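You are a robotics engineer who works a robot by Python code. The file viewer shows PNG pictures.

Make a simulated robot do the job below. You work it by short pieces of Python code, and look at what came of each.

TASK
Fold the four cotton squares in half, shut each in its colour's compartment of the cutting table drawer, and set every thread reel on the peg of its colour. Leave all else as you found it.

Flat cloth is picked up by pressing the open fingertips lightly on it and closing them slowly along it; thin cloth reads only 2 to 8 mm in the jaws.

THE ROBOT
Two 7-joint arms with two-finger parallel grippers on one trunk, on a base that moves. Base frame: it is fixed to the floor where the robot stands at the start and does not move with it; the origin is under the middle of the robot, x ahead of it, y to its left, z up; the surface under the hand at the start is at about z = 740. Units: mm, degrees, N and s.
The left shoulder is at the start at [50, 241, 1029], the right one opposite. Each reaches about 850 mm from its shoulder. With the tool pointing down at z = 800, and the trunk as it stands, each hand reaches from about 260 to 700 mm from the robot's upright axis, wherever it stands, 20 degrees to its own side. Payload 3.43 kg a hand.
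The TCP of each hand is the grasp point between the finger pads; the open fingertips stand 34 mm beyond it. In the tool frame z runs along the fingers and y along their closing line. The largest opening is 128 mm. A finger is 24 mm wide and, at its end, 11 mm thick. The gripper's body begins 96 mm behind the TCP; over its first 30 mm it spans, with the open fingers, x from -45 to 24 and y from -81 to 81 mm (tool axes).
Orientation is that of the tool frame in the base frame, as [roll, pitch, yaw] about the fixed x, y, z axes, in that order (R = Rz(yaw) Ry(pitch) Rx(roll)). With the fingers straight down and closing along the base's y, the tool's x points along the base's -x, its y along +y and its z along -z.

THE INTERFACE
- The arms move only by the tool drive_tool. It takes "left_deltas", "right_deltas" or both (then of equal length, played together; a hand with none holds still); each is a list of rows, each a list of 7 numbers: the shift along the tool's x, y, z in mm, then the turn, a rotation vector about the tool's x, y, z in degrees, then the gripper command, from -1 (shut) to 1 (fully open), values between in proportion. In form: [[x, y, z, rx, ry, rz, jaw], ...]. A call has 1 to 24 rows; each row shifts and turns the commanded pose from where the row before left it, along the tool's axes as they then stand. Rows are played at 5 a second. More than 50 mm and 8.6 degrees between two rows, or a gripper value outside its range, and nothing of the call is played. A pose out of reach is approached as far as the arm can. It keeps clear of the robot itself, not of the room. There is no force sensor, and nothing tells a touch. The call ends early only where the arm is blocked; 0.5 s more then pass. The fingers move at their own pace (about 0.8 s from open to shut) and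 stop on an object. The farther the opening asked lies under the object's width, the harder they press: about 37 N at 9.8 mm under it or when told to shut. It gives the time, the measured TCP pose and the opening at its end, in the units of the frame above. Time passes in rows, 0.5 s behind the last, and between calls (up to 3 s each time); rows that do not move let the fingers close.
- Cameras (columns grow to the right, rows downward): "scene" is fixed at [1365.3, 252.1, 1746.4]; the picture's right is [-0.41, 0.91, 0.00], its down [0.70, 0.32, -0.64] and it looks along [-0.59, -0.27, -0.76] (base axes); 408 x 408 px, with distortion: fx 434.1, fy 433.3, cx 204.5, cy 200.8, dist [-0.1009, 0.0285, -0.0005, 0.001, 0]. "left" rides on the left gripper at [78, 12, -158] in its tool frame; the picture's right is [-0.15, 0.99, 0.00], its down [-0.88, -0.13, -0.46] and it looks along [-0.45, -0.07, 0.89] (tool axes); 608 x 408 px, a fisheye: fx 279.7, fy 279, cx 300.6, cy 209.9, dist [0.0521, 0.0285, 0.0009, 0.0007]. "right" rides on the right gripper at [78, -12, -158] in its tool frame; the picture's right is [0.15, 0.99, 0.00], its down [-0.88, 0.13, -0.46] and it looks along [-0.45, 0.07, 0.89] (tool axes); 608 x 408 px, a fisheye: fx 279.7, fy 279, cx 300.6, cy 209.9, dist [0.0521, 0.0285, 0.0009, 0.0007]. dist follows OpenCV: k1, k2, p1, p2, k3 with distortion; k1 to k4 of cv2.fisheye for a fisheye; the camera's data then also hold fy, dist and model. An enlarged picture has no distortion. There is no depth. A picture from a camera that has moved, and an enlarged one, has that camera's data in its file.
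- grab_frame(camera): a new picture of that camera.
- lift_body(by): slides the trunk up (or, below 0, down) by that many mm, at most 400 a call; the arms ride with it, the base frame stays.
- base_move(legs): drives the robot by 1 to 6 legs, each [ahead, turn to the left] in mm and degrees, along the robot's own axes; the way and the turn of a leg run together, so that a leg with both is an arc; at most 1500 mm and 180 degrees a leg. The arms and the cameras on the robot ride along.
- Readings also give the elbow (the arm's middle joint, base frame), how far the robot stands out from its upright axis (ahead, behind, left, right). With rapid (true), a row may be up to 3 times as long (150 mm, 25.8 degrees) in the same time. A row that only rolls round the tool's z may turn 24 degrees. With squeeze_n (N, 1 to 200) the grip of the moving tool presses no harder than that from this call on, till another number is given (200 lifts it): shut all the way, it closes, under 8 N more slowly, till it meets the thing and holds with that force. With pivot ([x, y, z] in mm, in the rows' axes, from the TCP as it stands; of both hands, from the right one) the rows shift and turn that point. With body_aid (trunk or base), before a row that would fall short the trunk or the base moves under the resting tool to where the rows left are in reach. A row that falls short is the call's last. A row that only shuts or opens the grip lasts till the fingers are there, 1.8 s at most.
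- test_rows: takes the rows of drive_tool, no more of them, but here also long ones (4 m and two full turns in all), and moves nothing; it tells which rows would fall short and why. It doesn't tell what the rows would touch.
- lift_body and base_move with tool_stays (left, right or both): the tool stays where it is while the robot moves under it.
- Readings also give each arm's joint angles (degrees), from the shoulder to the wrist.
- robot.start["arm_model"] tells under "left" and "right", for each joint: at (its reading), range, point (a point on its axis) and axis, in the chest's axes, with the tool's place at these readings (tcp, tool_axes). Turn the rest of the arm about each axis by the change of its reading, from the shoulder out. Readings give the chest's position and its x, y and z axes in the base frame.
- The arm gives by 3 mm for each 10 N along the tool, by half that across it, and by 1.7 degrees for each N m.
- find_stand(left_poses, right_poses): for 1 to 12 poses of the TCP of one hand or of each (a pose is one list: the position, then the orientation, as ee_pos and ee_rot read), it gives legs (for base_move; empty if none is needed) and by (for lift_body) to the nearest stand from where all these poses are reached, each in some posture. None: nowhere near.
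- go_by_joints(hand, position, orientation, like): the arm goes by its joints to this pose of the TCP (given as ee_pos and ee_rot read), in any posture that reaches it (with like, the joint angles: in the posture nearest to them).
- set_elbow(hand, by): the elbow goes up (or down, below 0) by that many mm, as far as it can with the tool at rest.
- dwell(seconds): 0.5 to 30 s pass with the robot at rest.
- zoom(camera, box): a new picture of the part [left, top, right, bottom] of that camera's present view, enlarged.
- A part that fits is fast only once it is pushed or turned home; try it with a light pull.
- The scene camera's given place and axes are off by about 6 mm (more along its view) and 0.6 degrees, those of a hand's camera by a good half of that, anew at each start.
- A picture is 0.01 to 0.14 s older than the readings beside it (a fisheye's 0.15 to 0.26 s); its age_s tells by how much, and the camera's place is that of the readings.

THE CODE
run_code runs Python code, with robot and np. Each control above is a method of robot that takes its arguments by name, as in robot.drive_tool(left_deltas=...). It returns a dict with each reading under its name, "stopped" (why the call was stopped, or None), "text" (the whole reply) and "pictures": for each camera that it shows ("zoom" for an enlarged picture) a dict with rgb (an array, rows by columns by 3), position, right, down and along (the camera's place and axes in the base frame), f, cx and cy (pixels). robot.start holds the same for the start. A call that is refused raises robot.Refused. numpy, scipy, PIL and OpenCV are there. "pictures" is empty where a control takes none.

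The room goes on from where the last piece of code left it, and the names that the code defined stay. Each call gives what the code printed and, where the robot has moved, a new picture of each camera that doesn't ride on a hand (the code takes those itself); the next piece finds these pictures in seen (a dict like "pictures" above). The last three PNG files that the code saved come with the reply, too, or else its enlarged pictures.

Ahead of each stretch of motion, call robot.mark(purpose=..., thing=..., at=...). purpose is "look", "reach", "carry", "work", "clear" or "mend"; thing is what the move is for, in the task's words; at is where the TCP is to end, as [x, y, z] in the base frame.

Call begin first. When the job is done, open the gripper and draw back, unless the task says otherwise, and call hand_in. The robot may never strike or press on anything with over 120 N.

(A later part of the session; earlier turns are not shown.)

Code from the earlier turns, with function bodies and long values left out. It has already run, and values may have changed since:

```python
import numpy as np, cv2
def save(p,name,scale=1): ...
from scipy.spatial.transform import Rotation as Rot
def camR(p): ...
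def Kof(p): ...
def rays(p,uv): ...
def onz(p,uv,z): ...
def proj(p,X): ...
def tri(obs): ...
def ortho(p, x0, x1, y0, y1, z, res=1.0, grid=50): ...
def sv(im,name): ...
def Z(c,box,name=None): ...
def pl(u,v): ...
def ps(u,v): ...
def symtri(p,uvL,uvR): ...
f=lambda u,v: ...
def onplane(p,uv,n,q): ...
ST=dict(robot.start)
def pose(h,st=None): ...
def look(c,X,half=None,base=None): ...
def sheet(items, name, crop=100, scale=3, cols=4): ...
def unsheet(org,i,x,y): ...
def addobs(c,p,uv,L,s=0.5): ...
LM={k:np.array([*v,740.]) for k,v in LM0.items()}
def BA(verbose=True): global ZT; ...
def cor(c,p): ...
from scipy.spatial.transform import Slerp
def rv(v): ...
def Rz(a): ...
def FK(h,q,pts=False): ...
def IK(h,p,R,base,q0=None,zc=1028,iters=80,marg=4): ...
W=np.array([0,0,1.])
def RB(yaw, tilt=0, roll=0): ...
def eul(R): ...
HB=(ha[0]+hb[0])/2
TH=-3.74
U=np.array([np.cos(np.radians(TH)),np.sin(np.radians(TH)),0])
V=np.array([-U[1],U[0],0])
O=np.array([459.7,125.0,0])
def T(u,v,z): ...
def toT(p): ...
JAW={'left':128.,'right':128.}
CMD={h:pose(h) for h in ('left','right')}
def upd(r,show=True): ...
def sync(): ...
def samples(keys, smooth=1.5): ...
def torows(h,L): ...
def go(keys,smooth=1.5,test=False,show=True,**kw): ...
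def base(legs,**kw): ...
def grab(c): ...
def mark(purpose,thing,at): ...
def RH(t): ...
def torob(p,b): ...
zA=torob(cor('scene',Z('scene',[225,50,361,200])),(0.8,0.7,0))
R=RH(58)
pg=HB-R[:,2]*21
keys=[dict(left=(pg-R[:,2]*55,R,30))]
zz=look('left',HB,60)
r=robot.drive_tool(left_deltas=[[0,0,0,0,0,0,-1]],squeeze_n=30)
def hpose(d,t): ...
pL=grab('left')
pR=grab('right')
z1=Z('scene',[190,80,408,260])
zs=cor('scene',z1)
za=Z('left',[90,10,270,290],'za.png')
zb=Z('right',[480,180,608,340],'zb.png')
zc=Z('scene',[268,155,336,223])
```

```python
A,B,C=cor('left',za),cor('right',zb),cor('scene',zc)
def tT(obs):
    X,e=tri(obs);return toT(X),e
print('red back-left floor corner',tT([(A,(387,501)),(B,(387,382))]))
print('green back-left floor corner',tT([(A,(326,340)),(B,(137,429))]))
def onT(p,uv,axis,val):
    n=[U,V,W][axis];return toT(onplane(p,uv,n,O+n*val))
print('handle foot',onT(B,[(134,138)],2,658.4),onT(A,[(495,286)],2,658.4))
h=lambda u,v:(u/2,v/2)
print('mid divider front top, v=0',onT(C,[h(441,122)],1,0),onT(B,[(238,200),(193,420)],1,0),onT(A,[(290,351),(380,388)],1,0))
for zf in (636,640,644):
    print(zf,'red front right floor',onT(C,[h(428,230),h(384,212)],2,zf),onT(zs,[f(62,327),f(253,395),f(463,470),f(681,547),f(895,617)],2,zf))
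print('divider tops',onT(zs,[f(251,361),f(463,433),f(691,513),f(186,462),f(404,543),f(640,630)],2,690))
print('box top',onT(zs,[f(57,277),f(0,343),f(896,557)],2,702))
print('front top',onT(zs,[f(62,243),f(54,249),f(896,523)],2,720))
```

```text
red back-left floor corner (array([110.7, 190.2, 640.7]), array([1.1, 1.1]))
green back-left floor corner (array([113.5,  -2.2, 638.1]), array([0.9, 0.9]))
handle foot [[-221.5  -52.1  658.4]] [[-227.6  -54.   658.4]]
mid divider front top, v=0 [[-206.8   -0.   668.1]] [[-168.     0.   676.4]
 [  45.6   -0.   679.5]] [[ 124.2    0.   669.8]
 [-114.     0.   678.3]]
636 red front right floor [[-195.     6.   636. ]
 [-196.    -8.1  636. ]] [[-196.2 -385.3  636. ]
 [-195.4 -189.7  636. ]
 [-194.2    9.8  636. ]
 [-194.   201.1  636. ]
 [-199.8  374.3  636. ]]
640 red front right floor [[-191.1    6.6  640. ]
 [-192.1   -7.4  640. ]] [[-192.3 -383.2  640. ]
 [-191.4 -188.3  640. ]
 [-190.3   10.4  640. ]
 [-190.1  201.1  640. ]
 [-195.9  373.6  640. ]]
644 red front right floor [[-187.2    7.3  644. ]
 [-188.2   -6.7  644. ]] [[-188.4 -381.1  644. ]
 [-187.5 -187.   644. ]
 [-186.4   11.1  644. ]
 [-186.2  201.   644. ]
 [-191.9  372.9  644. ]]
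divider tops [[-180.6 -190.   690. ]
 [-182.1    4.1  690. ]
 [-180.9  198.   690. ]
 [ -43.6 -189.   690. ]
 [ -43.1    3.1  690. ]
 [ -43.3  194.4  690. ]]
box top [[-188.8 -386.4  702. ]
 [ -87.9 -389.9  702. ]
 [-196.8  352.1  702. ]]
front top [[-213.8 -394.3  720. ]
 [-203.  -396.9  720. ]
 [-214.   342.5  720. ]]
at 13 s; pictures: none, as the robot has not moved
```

```python
ZTAB=738.0
def pinch(c,yaw,t,roll=0):
    R=RB(yaw,t,roll); return np.array(c,float)-R@[-11.5*np.sign(t) if abs(t)>1 else 0,0,34],R
def mids(k,inset=16):
    n=(LM[k+'NR']+LM[k+'NL'])/2;fm=(LM[k+'FR']+LM[k+'FL'])/2;d=(fm-n)/np.linalg.norm(fm-n)
    return n+d*inset,fm-d*inset,np.degrees(np.arctan2(d[1],d[0]))
LM['gFL']=LM['gFR']+LM['gNL']-LM['gNR']
for k in 'byrg': print(k,[toT(x) for x in mids(k)[:2]],mids(k)[2])
def mint(hand,c,yaw,b,zc):
    for t in range(0,70,5):
        p,R=pinch(c,yaw,t);q,e=IK(hand,p,R,b,zc=zc,iters=40)
        if e<1 and q[3]>22: return t,np.round(q).astype(int).tolist()
    return None
for bx in (0,40):
  for zc in (1028,):
    print('--- bx',bx,zc)
    for k,hd,fh,nh in (('y',5,'right','left'),('r',35,'right','left'),('b',-45,'left','right')):
        n,fa,yw=mids(k);b=(bx,153,hd)
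        print(k,'far',mint(fh,fa,yw,b,zc),'near',mint(nh,n,yw,b,zc))
    n,fa,yw=mids('g');print('g',[(hd,mint('left',n,yw,(bx,153,hd),zc)) for hd in (-5,10)])
```

```text
b [array([  45.5, -285. ,  739.1]), array([ 267.1, -292.4,  739.1])] -5.641502294613344
y [array([ 45.5,  15.8, 739. ]), array([266.3,   9.9, 739.1])] -5.257010319765218
r [array([ 45.4, 315.3, 739.1]), array([266.7, 310.7, 739.1])] -4.914102024527985
g [array([346.1, 316.8, 739.1]), array([567.2, 310.9, 739.1])] -5.266863224171333
--- bx 0 1028
y far (25, [86, 2, -90, 36, -110, 69, 49]) near (0, [86, -3, -88, 62, -94, 90, 55])
r far (45, [83, 1, -98, 31, -132, 69, 83]) near (10, [87, -11, -88, 37, -96, 79, 8])
b far (30, [86, 10, -94, 33, -116, 71, 68]) near (10, [87, -19, -88, 33, -96, 79, 12])
g [(-5, (40, [81, 25, -84, 32, -102, 45, 10])), (10, (65, [72, 7, -80, 25, -120, 13, 16]))]
--- bx 40 1028
y far (15, [87, 2, -89, 35, -102, 77, 45]) near (0, [86, 1, -88, 75, -94, 91, 63])
r far (30, [86, 1, -95, 28, -116, 74, 73]) near (0, [87, -9, -88, 41, -94, 89, 10])
b far (20, [87, 8, -91, 29, -108, 77, 62]) near (0, [87, -17, -88, 36, -94, 89, 13])
g [(-5, (30, [84, 26, -85, 35, -100, 57, 10])), (10, (45, [80, 6, -86, 25, -102, 38, 6]))]
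at 13 s; pictures: none, as the robot has not moved
```

```python
def curbase():
    c=ST['chest position'];ax=ST['chest axes'];return np.array([c[0],c[1],np.degrees(np.arctan2(ax[1][0],ax[0][0]))]),c[2]
def asif(p,R,b,zc=None):
    cb,cz=curbase();M=Rz(cb[2]-b[2]);return M@(np.array(p)-[b[0],b[1],0])+[cb[0],cb[1],(cz-zc) if zc else 0],M@R
def tipP(u,v,z,t,yaw=0,roll=0):
    R=RB(TH+yaw,t,roll);return T(u,v,z)-R[:,2]*34,R
def testposes(b,zc=None,**hp):
    kw={}
    for h,L in hp.items(): kw[h+'_deltas']=torows(h,[(*asif(p,R,b,zc),30) for p,R in L])
    return robot.test_rows(**kw)['text']
STOW=[(-165,935,8),(-165,880,8),(-110,800,8),(-60,740,12),(-30,680,22),(20,660,40),(78,651,58)]
def relpose(b,x,y,z,yaw,t=0): return Rz(b[2])@[x,y,0]+[b[0],b[1],z],RB(b[2]+yaw,t)
for bx in (35,):
  for hand,v,hd in (('right',-290,5),('right',-97,5),('right',97,35),('right',97,20)):
    b=(bx,153,hd);pre=[relpose(b,470,-200,880,90),relpose(b,470,-200,950,0)]
    L=[tipP(u,v,z,t) for u,z,t in STOW]
    cb,cz=curbase()
    print(hand,v,hd,testposes(b,right=pre+L)[:700]);print([np.round(IK(hand,*x,b)[0]).astype(int).tolist() for x in (L[0],L[3],L[-1])])
```

```text
right -290 5 right hand would fall short: row 1, 2, 3 (row 1: the arm would meet the robot's body; short by 156.0 mm and 10.0 degrees; another posture of the arm reaches the last pose; with body_aid the robot looks for a place from which the rows are in reach)
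[[166, 83, -117, 140, -51, 111, 71], [138, 92, -143, 140, -104, 82, 58], [-19, -11, 26, 127, -160, 51, -25]]
right -97 5 right hand would fall short: row 1, 2, 3, 5, 6, 7, 8, 9 (row 1: the arm would meet the robot's body; short by 156.0 mm and 10.0 degrees; no clear posture reaches the last pose from here; it does with the tool turned by [5.0, -14.0, 0.0] degrees about the base axes; with body_aid the robot looks for a place from which the rows are in reach)
[[130, 41, -82, 137, -52, 92, 107], [76, 44, -81, 137, -110, 99, 99], [92, 14, -143, 121, -160, 91, 146]]
right 97 35 right hand would fall short: row 1, 2, 3, 4, 5, 6, 7, 8, 9 (row 1: the arm would meet the robot's body; short by 156.0 mm and 10.0 degrees; no clear posture reaches the last pose from here; with body_aid the robot looks for a place from which the rows are in reach)
[[136, 27, -92, 127, -52, 87, 135], [81, 38, -86, 133, -106, 102, 131], [76, 24, -125, 116, -155, 111, 147]]
right 97 20 right hand would fall short: row 1, 2, 3, 4, 5, 6, 7, 8, 9 (row 1: the arm would meet the robot's body; short by 156.0 mm and 10.0 degrees; no clear posture reaches the last pose from here; with body_aid the robot looks for a place from which the rows are in reach)
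[[128, 14, -87, 117, -58, 89, 126], [87, 21, -92, 120, -104, 95, 122], [74, 11, -120, 106, -160, 104, 133]]
at 13 s; pictures: scene
```

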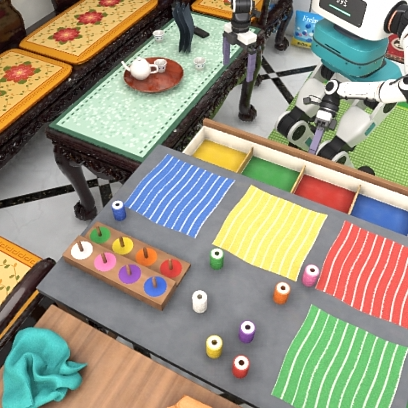

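```python
print('hip cover',symtri(zA,f(655,436),f(205,325)),'box',symtri(zA,f(478,404),f(335,372)),symtri(zA,f(470,518),f(345,485)),'pelvis low',symtri(zA,f(560,393),f(230,322)))
def interp(a,b,n):
    sl=Slerp([0,1],Rot.from_matrix([a[1],b[1]]));return [(a[0]+(b[0]-a[0])*s,sl(s).as_matrix()) for s in np.linspace(0,1,n+1)[1:]]
def teststow(hand,v,b,zc=1028,path=None):
    path=path or STOW
    cb,cz=curbase();sg=1 if hand=='left' else -1
    mid=(Rz(cb[2])@[500,sg*220,0]+[cb[0],cb[1],850],RB(cb[2]-sg*90));end=(Rz(cb[2])@[480,sg*220,0]+[cb[0],cb[1],920],RB(cb[2]))
    L=interp(CMD[hand],mid,4)+interp(mid,end,4)
    ps=[asif(*tipP(u,v,z,t),b,zc) for u,z,t in path]
    L+=interp(end,ps[0],3)
    for a,c in zip(ps[:-1],ps[1:]): L+=interp(a,c,2)
    return robot.test_rows(**{hand+'_deltas':torows(hand,[(p,R,30) for p,R in L])})['text']
for bx in (-60,-110,-150):
  for hand,v,hd in (('right',-290,-4),('right',-97,-4),('right',97,20)):
    b=(bx,160,hd);print(bx,v,teststow(hand,v,b)[:170]);L=[tipP(u,v,z,t) for u,z,t in STOW];print('   ',[np.round(IK(hand,*x,b)[0]).astype(int).tolist() for x in (L[0],L[3],L[-1])])
```

```text
hip cover [-46.6 158.8 637.5] box [ 15.4  48.3 675.6] [-68.9  47.1 509.7] pelvis low [ 80.7 105.3 747.7]
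-60 -290 right hand would fall short: row 3, 4, 5, 6, 7, 8, 9, 10, 11, 15, 16, 17, 18, 19, 20, 21, 22, 23 (row 3: the arm would meet the robot's body; short by 60.0 mm and 4.0 deg
    [[108, 68, -73, 123, -72, 110, 59], [80, 64, -83, 115, -104, 83, 52], [4, -7, 19, 105, -160, 52, -30]]
-60 -97 right hand would fall short: row 3, 4, 5, 6, 7, 8, 9, 10, 11, 12, 13, 14, 15, 16, 17, 18, 19, 20, 21, 22, 23 (row 3: the arm would meet the robot's body; short by 60.0 mm
    [[115, 32, -81, 117, -69, 99, 87], [80, 31, -82, 110, -109, 92, 77], [95, 7, -143, 99, -160, 66, 137]]
-60 97 right hand would fall short: row 3, 4, 5, 6, 7, 8, 9, 10, 11, 12, 13, 14, 15, 16, 17, 18, 19, 20, 21, 22, 23 (row 3: the arm would meet the robot's body; short by 60.0 mm
    [[119, 22, -86, 109, -68, 97, 112], [79, 27, -82, 107, -110, 98, 101], [78, 17, -120, 95, -160, 89, 126]]
-110 -290 right hand would fall short: row 3, 4, 5, 6, 7, 8, 9, 10, 11, 12, 13, 14, 15, 16, 17, 18, 19, 20, 21, 22, 23 (row 3: the arm would meet the robot's body; short by 60.0 mm
    [[106, 62, -75, 114, -77, 109, 54], [81, 57, -83, 104, -103, 82, 47], [11, 15, -1, 94, -160, 46, -2]]
-110 -97 right hand would fall short: row 3, 4, 5, 6, 7, 8, 9, 10, 11, 12, 13, 14, 15, 16, 17, 18, 19, 20, 21, 22, 23 (row 3: the arm would meet the robot's body; short by 60.0 mm
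    [[111, 30, -81, 108, -74, 101, 80], [81, 27, -83, 98, -108, 89, 69], [94, 7, -143, 89, -160, 57, 134]]
-110 97 right hand would fall short: row 3, 4, 5, 6, 7, 8, 9, 10, 11, 12, 13, 14, 15, 16, 17, 18, 19, 20, 21, 22, 23 (row 3: the arm would meet the robot's body; short by 60.0 mm
    [[114, 24, -85, 102, -73, 101, 104], [81, 27, -83, 97, -109, 94, 92], [78, 18, -118, 87, -160, 81, 121]]
-150 -290 right hand would fall short: row 3, 4, 5, 6, 7, 8, 9, 10, 11, 12, 13, 14, 15, 16, 17, 18, 19, 20, 21, 22, 23 (row 3: the arm would meet the robot's body; short by 60.0 mm
    [[105, 57, -76, 105, -81, 108, 50], [82, 51, -83, 93, -103, 82, 42], [25, 31, -26, 84, -160, 41, 24]]
-150 -97 right hand would fall short: row 3, 4, 5, 6, 7, 8, 9, 10, 11, 12, 13, 14, 15, 16, 17, 18, 19, 20, 21, 22, 23 (row 3: the arm would meet the robot's body; short by 60.0 mm
    [[108, 27, -81, 99, -78, 102, 74], [83, 24, -84, 87, -107, 87, 63], [91, 7, -140, 79, -160, 51, 129]]
-150 97 right hand would fall short: row 3, 4, 5, 6, 7, 8, 9, 10, 11, 12, 13, 14, 15, 16, 17, 18, 19, 20, 21, 22, 23 (row 3: the arm would meet the robot's body; short by 60.0 mm
    [[111, 24, -84, 96, -77, 103, 97], [82, 26, -83, 89, -109, 92, 85], [77, 18, -115, 79, -160, 74, 117]]
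at 13 s; pictures: scene
```

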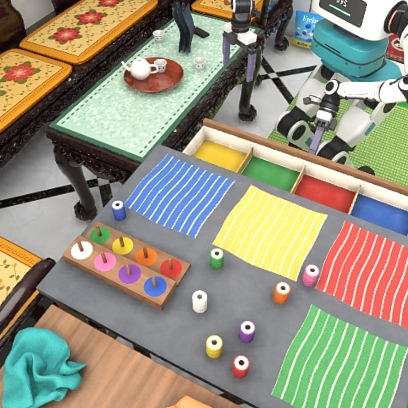

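```python
print(CMD['right'],ST['right_ee_pos'])
print(robot.test_rows(right_deltas=[[0,0,0,0,0,20,0]]*9)['text'])
print(robot.test_rows(right_deltas=[[0,0,0,0,0,-20,0]]*9)['text'])
cb,cz=curbase();print(cb,cz)
mid=(Rz(cb[2])@[500,-220,0]+[cb[0],cb[1],850],RB(cb[2]+90))
print(np.array(torows('right',[(p,R,30) for p,R in interp(CMD['right'],mid,4)])))
```

```text
(array([   9.7, -215.2,  833.5]), array([[-0.9,  0.5, -0. ],
       [ 0.5,  0.9, -0. ],
       [ 0. , -0. , -1. ]])) [9.0, -215.8, 833.2]
every row is in reach
right hand would fall short: row 3, 4, 5, 6, 7, 8, 9 (row 3: joint 7 at its end (1 is at the shoulder); short by 0.0 mm and 8.0 degrees; another posture of the arm reaches the last pose; with body_aid the robot looks for a place from which the rows are in reach)
[-335.9  157.9   29.9] 1029.7
[[ 11.3 118.2  -4.1  -0.    0.    7.5  -0.5]
 [ 26.6 115.7  -4.1  -0.    0.    7.5  -0.5]
 [ 41.5 111.3  -4.1  -0.    0.    7.5  -0.5]
 [ 55.7 104.9  -4.1  -0.    0.    7.5  -0.5]]
at 13 s; pictures: scene
```

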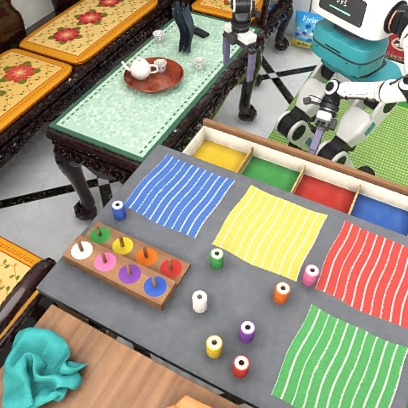

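```python
def curbase():
    c=ST['chest position'];ax=ST['chest axes'];return np.array([c[0],c[1],np.degrees(np.arctan2(ax[0][1],ax[0][0]))]),c[2]
for bx in (30,-20,-60,-110):
  for hand,v,hd in (('right',-290,-4),('right',-97,-4),('right',97,20)):
    b=(bx,160,hd);print(bx,v,teststow(hand,v,b)[:200])
```

```text
30 -290 right hand would fall short: row 22, 23 (row 22: joint 5 at its end (1 is at the shoulder); short by 24.0 mm and 7.0 degrees; another posture of the arm reaches the last pose; with body_aid the robot 
30 -97 every row is in reach
30 97 every row is in reach
-20 -290 right hand would fall short: row 22, 23 (row 22: joint 5 at its end (1 is at the shoulder); short by 13.0 mm and 4.0 degrees; another posture of the arm reaches the last pose; with body_aid the robot 
-20 -97 every row is in reach
-20 97 every row is in reach
-60 -290 right hand would fall short: row 22, 23 (row 22: joint 5 at its end (1 is at the shoulder); short by 5.0 mm and 2.0 degrees; another posture of the arm reaches the last pose; with body_aid the robot l
-60 -97 every row is in reach
-60 97 every row is in reach
-110 -290 right hand would fall short: row 23 (row 23: joint 5 at its end (1 is at the shoulder); short by 23.0 mm and 7.0 degrees; another posture of the arm reaches the last pose; with body_aid the robot look
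-110 -97 every row is in reach
-110 97 every row is in reach
at 13 s; pictures: scene
```

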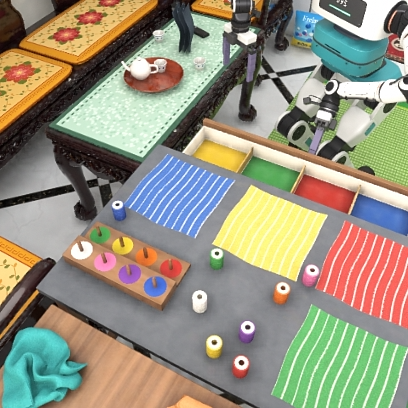

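```python
BY=(30,153,5)
n,fa,yw=mids('y')
tl=20
pn,Rn=pinch(n,yw,tl+3);pf,Rf=pinch(fa,yw,tl)
hov=np.array([-25,0,65.])
Ln=asif(pn+hov,Rn,BY);Lf=asif(pf+hov,Rf,BY)
mark('clear','cutting table drawer handle',CMD['left'][0]-CMD['left'][1][:,2]*50)
r=robot.drive_tool(left_deltas=[[0,0,0,0,0,0,32/64-1]],squeeze_n=200);upd(r);JAW['left']=32;sync()
pl0,Rl0=CMD['left'];pr0,Rr0=CMD['right']
cb,cz=curbase()
keys=[dict(left=(pl0-Rl0[:,2]*45,Rl0,32),right=(pr0+(Lf[0]-pr0)*.12,RB(150-22),115),v=120),
      dict(left=((pl0+Ln[0])/2+[-20,30,55],rv([0,0,0])@interp((pl0,Rl0),Ln,2)[0][1],40),right=(pr0+(Lf[0]-pr0)*.6,RB(50,0),70)),
      dict(left=(*Ln,42),right=(*Lf,42))]
go(keys,test=True);
```

```text
t 14.4 stopped None base [-338.6, 160.5, -30.2] chest [-335.7, 158.2, 1030.5]
  left [186.1, 145.2, 673.5] T [-274.3    2.3  673.5] [-135.2, -0.3, -93.6] w 31.9 q [83.0, 42.0, -124.0, 123.0, -157.0, 86.0, 37.0]
  right [8.5, -215.8, 833.4] T [-428.  -369.5  833.4] [-180.0, 0.0, 150.0] w 128.2 q [82.0, 32.0, -72.0, 94.0, -96.0, 104.0, -120.0]
26 rows; every row is in reach
at 14 s; pictures: scene
```

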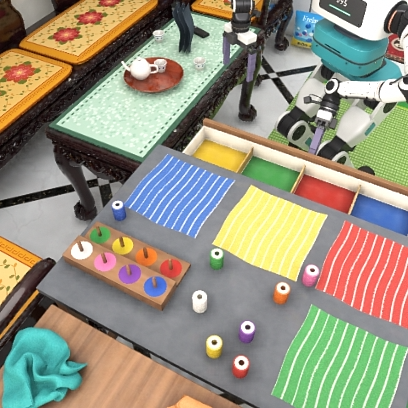

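```python
mark('reach','yellow cotton square',pf)
r=go(keys)
if not r['stopped']:
    base([[30,26],[339,9]])
pL=grab('left');save(pL,'left.png',1.6);pR=grab('right');save(pR,'right.png',1.6)
z1=Z('scene',[150,60,408,318]);save(z1,'z1.png',2.2)
```

```text
t 21.5 stopped None base [-338.4, 160.5, -30.2] chest [-337.0, 156.6, 1027.8]
  left [22.9, -111.8, 839.0] T [-420.4 -264.8  839. ] [-179.6, -23.1, -40.3] w 40.7 q [86.0, 7.0, -81.0, 102.0, -116.0, 97.0, 81.0]
  right [193.3, -254.5, 841.9] T [-241.1 -396.1  841.9] [-179.7, -20.2, -40.2] w 42.5 q [88.0, 9.0, -78.0, 55.0, -114.0, 86.0, 54.0]
  rows 26 err {'left': array([-0.2, -0.5, -0.8]), 'right': array([0. , 0.6, 2. ])}
t 25.3 stopped None base [31.2, 152.5, 5.2] chest [31.9, 153.0, 1028.2]
  left [481.0, 139.2, 838.9] T [ 20.3  15.6 838.9] [-179.6, -23.1, -5.1] w 40.7 q [86.0, 7.0, -81.0, 102.0, -116.0, 97.0, 81.0]
  right [702.3, 122.2, 841.6] T [242.3  13.  841.6] [-179.8, -20.0, -5.0] w 42.5 q [88.0, 9.0, -78.0, 54.0, -114.0, 86.0, 54.0]
at 25 s; pictures: scene, left.png, right.png, z1.png
```

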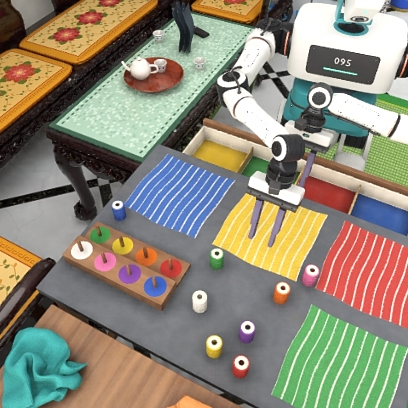

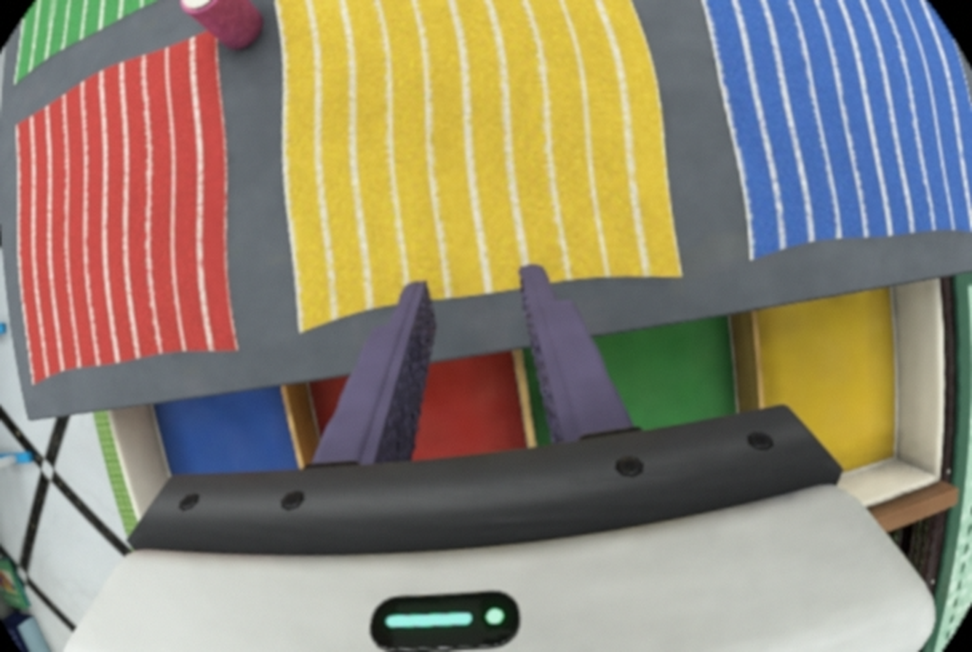

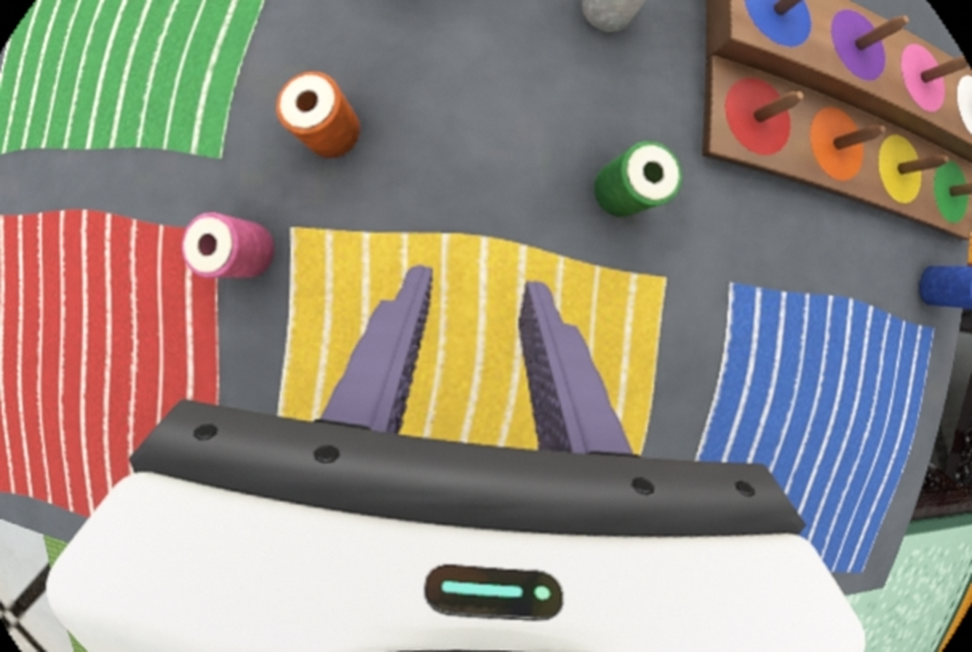

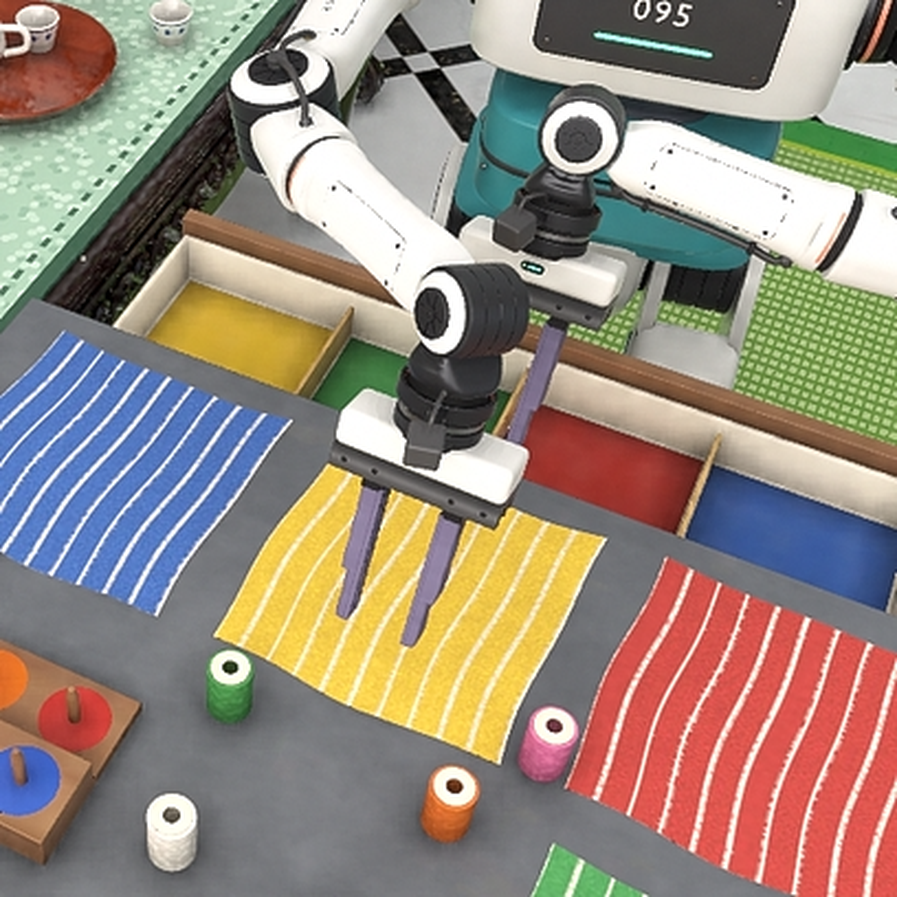

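```python
def lmsheet(c,keys,name,crop=120,scale=2,half=None):
    items=[];zz={}
    for k in keys:
        z=look(c,LM[k],half); uv=proj(cor(c,z),[LM[k]]); items.append((z,uv[0],uv,k)); zz[k]=z
    return dict(c=c,keys=keys,z=zz,org=sheet(items,name,crop=crop,scale=scale,cols=5))
def addsheet(S,pts,s=0.5):
    for k,xy in pts.items(): addobs(S['c'],S['z'][k],unsheet(S['org'],S['keys'].index(k),*xy),k,s)
SL=lmsheet('left',['rNL','rNR','yNL','yNR','bNL','rFL','rFR','gNL'],'s1.png')
SR=lmsheet('right',['yFL','yFR','bFL','bFR','gNR','bNR'],'s2.png')
im=ortho(pR,600,800,-50,300,739,0.4,0);im2=ortho(pL,440,640,-50,300,739,0.4,0)
im=np.vstack([im,im2])
for x0,off,pt in ((800,0,fa),(640,500,n)):
    cv2.drawMarker(im,(int((300-pt[1])/.4),int((x0-pt[0])/.4)+off),(255,0,255),0,14,1)
sv(im,'o1.png')
```

```text
at 25 s; pictures: s1.png, s2.png, o1.png
```

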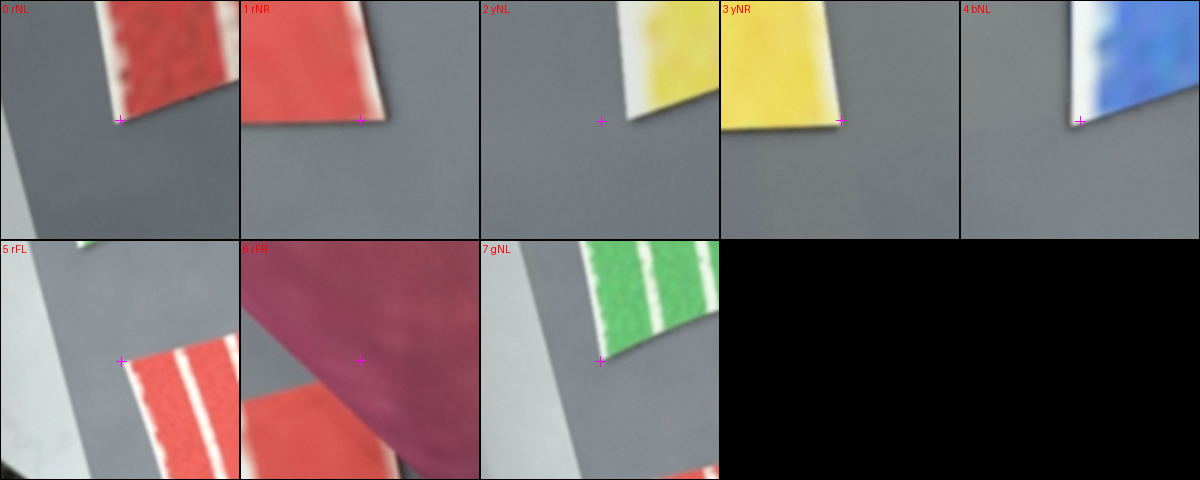

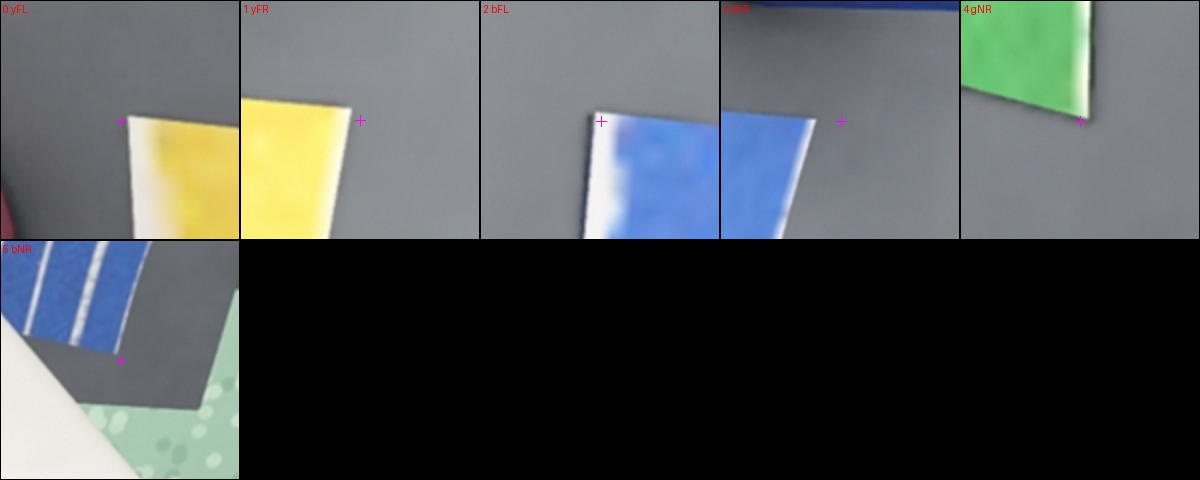

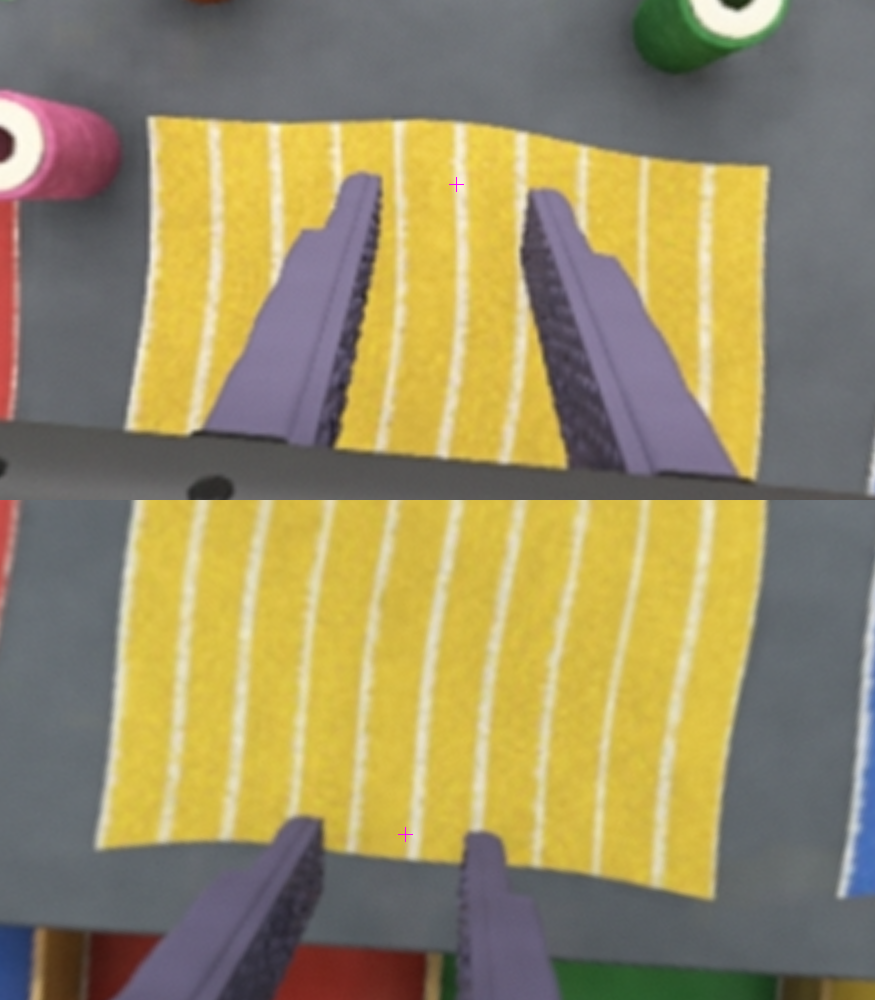

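```python
addsheet(SL,{'rNL':(116,124),'rNR':(386,120),'yNL':(628,120),'yNR':(840,126),'bNL':(1071,126),'rFL':(125,362),'gNL':(602,361)})
addsheet(SR,{'yFL':(128,115),'yFR':(351,108),'bFL':(596,111),'bFR':(816,120),'gNR':(1088,119),'bNR':(116,354)})
for k in BA(): print(k,LM[k])
PEGV=[Z('right',[430,0,530,100]),Z('right',[500,0,600,100]),Z('right',[440,40,540,140]),Z('right',[508,50,608,150])]
sv(np.vstack([np.hstack([PEGV[0]['rgb'],PEGV[1]['rgb']]),np.hstack([PEGV[2]['rgb'],PEGV[3]['rgb']])]),'z1.png')
REELV=[Z('right',[100,110,200,210]),Z('right',[150,20,250,120]),Z('right',[350,60,450,160])]
sv(np.hstack([z['rgb'] for z in REELV]),'z2.png')
```

```text
scene [0.17, 0.97, 6.26, -0.27, 0.23, 0.44]
left [3.15, 0.46, 3.54, 0.24, -0.07, 0.31]
right [0.57, -0.29, -3.07, 0.01, 0.21, 0.1]
ZT 738.7436911496676 +- 0.4451465461263098
res mm rms 0.6277738411778238 max 1.6627385112231432 [('scene', 'fix', np.float64(1.7)), ('scene', 'fix', np.float64(1.4)), ('left', 'rNR', np.float64(1.3)), ('left', 'yNL', np.float64(1.3))]
bFL [733.5 -59.  738.8]
bFR [ 713.1 -308.1  738.7]
bNL [481.1 -36.4 738.8]
bNR [ 461.1 -285.4  738.6]
gFR [1051.9  272.4  738.7]
gNL [820.  545.  738.9]
gNR [799.8 295.2 738.7]
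rFL [772.7 541.1 738.8]
rFR [751.5 291.6 738.7]
rNL [519.2 562.2 738.8]
rNR [499.2 314.2 738.6]
yFL [752.7 240.7 738.7]
yFR [732.5  -8.2 738.8]
yNL [500.2 263.4 738.7]
yNR [480.2  14.2 738.8]
at 25 s; pictures: z1.png, z2.png
```

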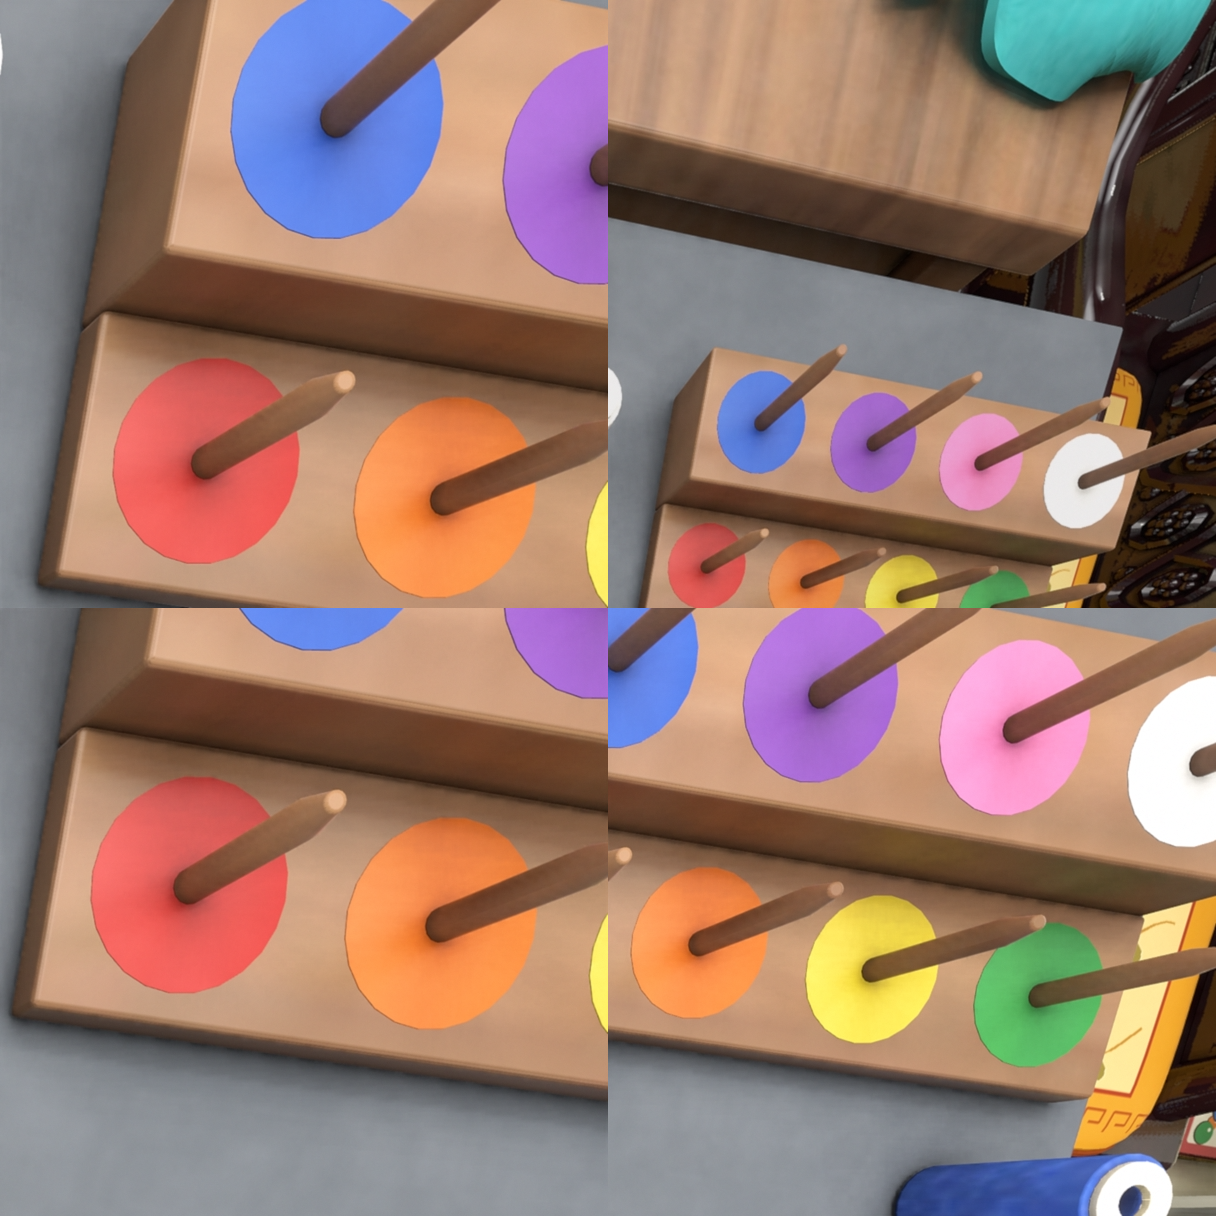

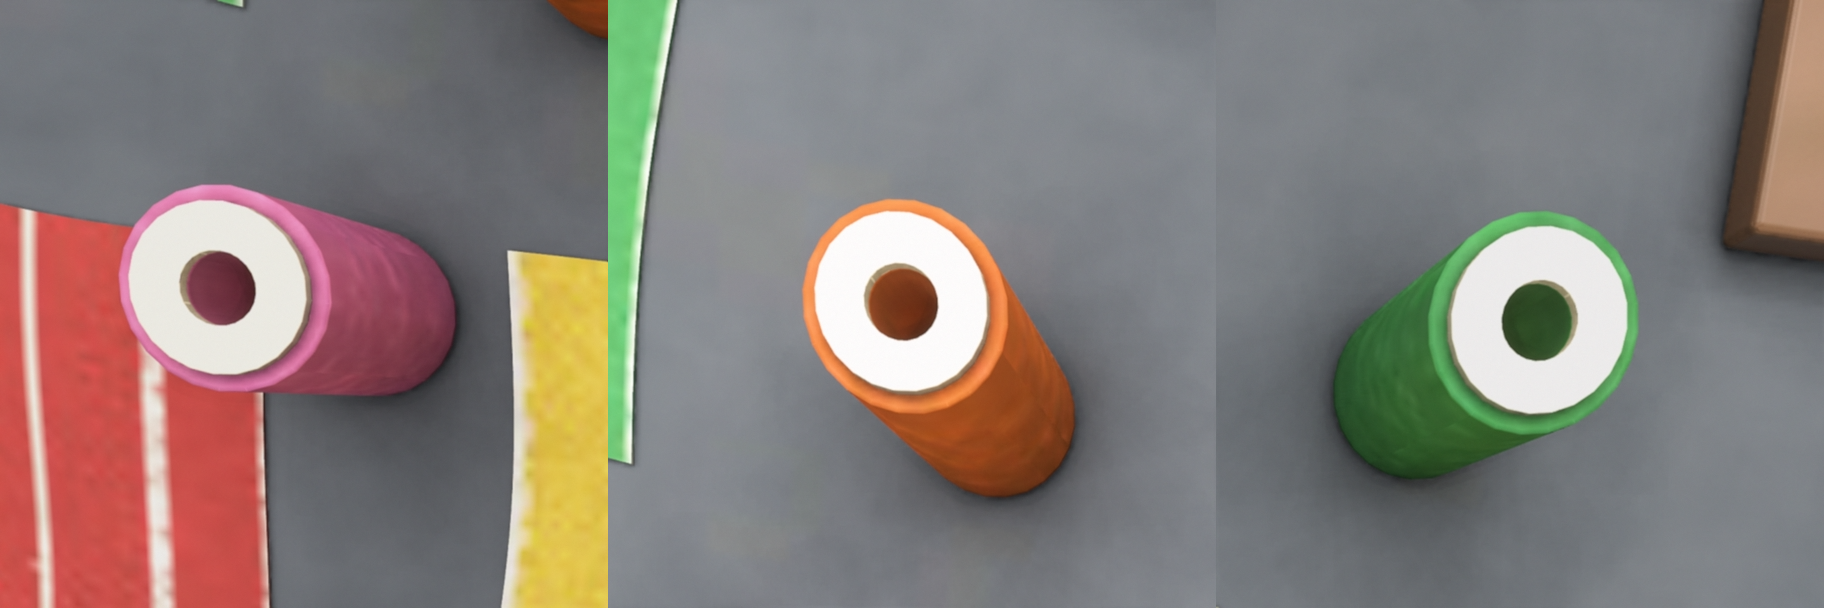

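```python
def low(h):
    p,R=pose(h);return min((p+R@[sx*11.5,0,34])[2] for sx in(-1,1))
cn=np.array([511,137.0,736.3]);cf=np.array([734,117.0,736.3])
pn,Rn=pinch(cn,-5.2,23);pf,Rf=pinch(cf,-5.2,20)
mark('reach','yellow cotton square',pf)
go([dict(left=(pn+W*10,Rn,42),right=(pf+W*10,Rf,42),v=110),dict(left=(pn,Rn,42),right=(pf,Rf,42),v=25)])
print(low('left'),low('right'))
```

```text
t 27.3 stopped None base [32.2, 153.7, 4.7] chest [31.1, 152.1, 1027.4]
  left [507.9, 138.0, 777.4] T [ 47.2  16.1 777.4] [179.9, -23.6, -5.5] w 40.7 q [80.0, 7.0, -86.0, 96.0, -122.0, 89.0, 78.0]
  right [732.7, 116.6, 777.0] T [273.    9.4 777. ] [-179.9, -20.3, -5.3] w 41.2 q [84.0, 4.0, -80.0, 40.0, -116.0, 77.0, 47.0]
  rows 7 err {'left': array([-0.4,  0.8,  5.3]), 'right': array([-0.5, -0.5,  4.8])}
741.639700774276 741.1220647986329
at 27 s; pictures: scene
```

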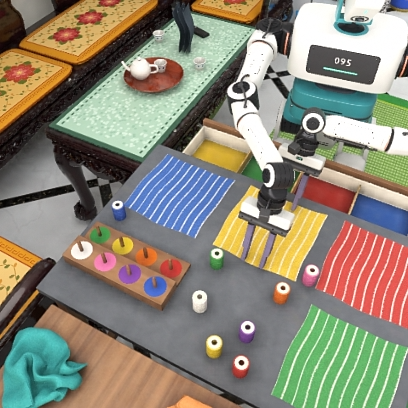

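```python
mark('work','yellow cotton square',pf)
go([dict(left=(pn+W*2,Rn,40),right=(pf+W*2,Rf,40),t=0.2),dict(left=(None,None,0),right=(None,None,0),t=1.6),dict(left=(None,None,0),right=(None,None,0),t=0.3)],smooth=0.5)
print(low('left'),low('right'))
pL=grab('left');save(pL,'left.png',1.6);pR=grab('right');save(pR,'right.png',1.6)
z1=Z('scene',[200,165,340,305]);save(z1,'z1.png',2.2)
```

```text
t 41.0 stopped None base [32.2, 153.7, 4.7] chest [30.9, 152.4, 1027.2]
  left [508.7, 137.6, 779.5] T [ 48.1  15.8 779.5] [179.7, -23.6, -5.1] w 1.9 q [80.0, 7.0, -86.0, 96.0, -122.0, 89.0, 78.0]
  right [734.7, 116.8, 777.0] T [274.9   9.8 777. ] [180.0, -20.3, -5.0] w 2.1 q [84.0, 4.0, -80.0, 39.0, -116.0, 77.0, 47.0]
  rows 11 err {'left': array([0.4, 0.4, 5.4]), 'right': array([ 1.5, -0.3,  2.8])}
743.7400804037808 741.122016230103
at 41 s; pictures: scene, left.png, right.png, z1.png
```

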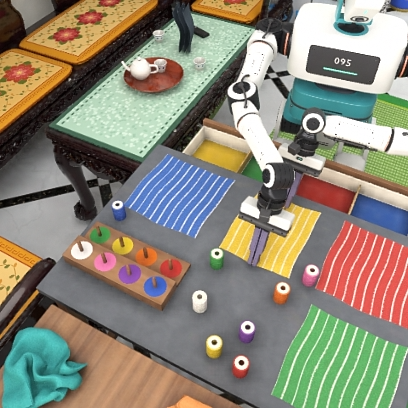

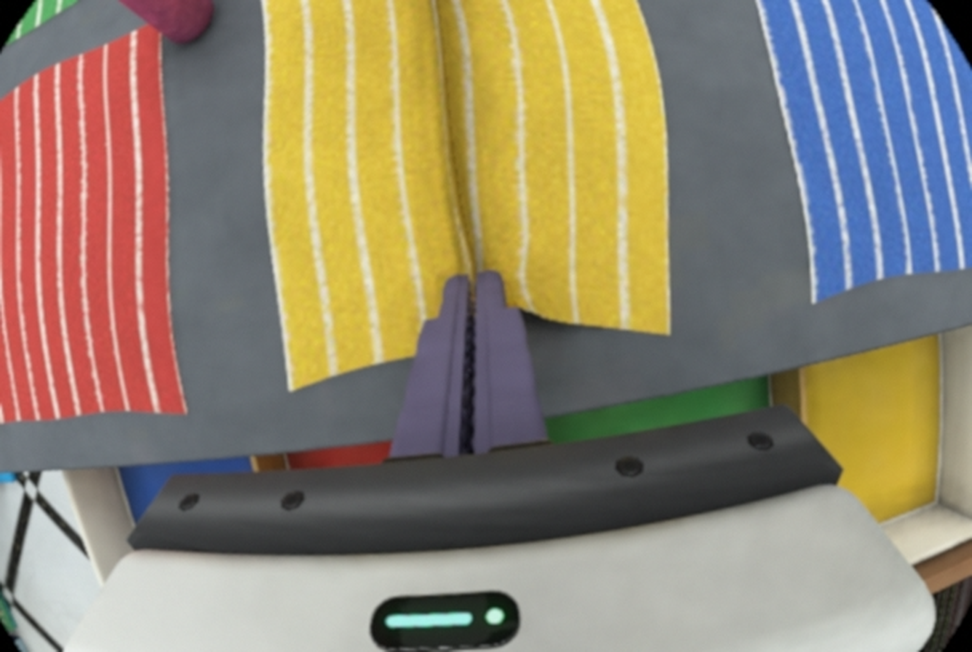

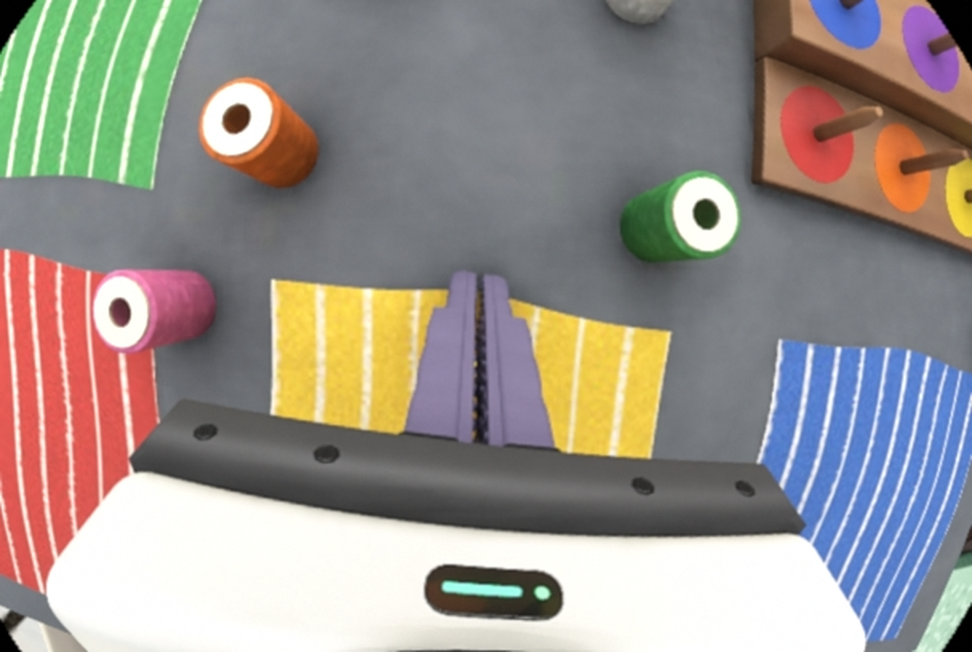

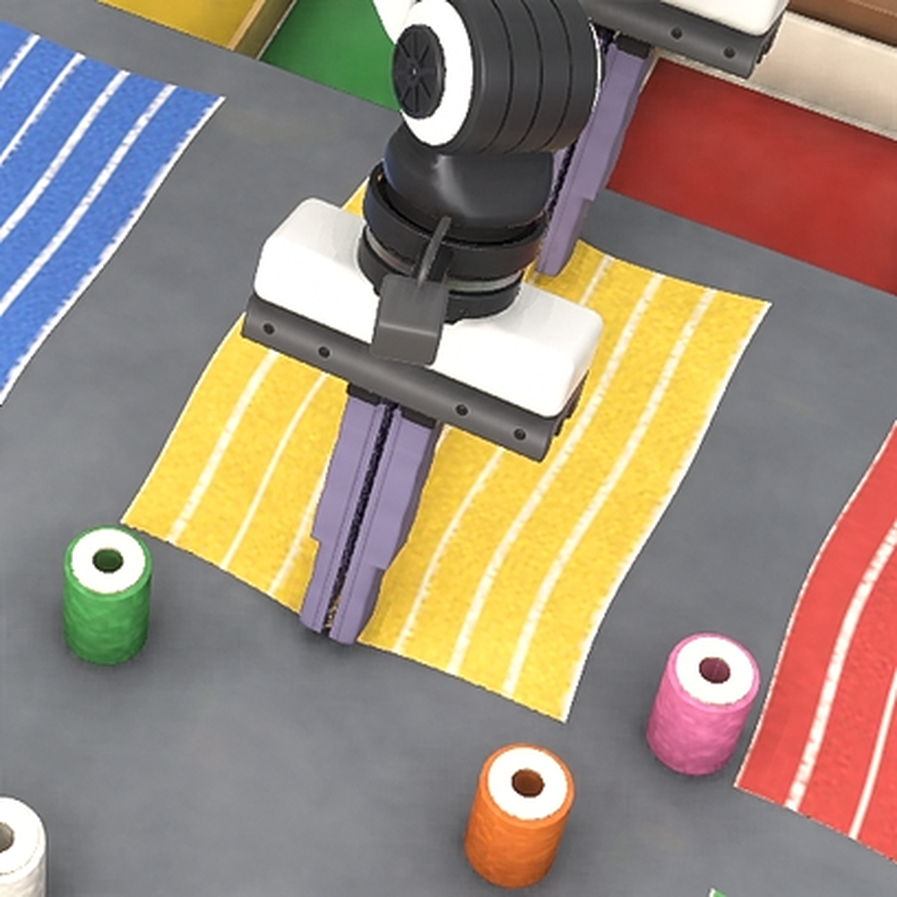

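```python
d1=W*60+V*15;d2=W*128+V*62-U*8
mark('work','yellow cotton square',pf+d2)
go([dict(left=(pn+d1,Rn,0),right=(pf+d1,Rf,0),v=100),dict(left=(pn+d2,Rn,0),right=(pf+d2,Rf,0),v=100)])
pL=grab('left');save(pL,'left.png',1.6);pR=grab('right');save(pR,'right.png',1.6)
z1=Z('scene',[200,145,340,285]);save(z1,'z1.png',2.2)
```

```text
t 43.3 stopped None base [32.2, 153.7, 4.7] chest [32.2, 152.0, 1028.7]
  left [505.4, 196.5, 895.1] T [ 40.9  74.3 895.1] [179.8, -23.1, -5.2] w 1.9 q [90.0, 16.0, -75.0, 103.0, -109.0, 98.0, 73.0]
  right [729.4, 171.9, 889.6] T [266.1  64.4 889.6] [179.9, -19.9, -5.0] w 2.1 q [98.0, -17.0, -78.0, 6.0, -110.0, 82.0, 34.0]
  rows 9 err {'left': array([ 1. , -3.1, -5. ]), 'right': array([  0.2,  -7.6, -10.6])}
at 45 s; pictures: scene, left.png, right.png, z1.png
```

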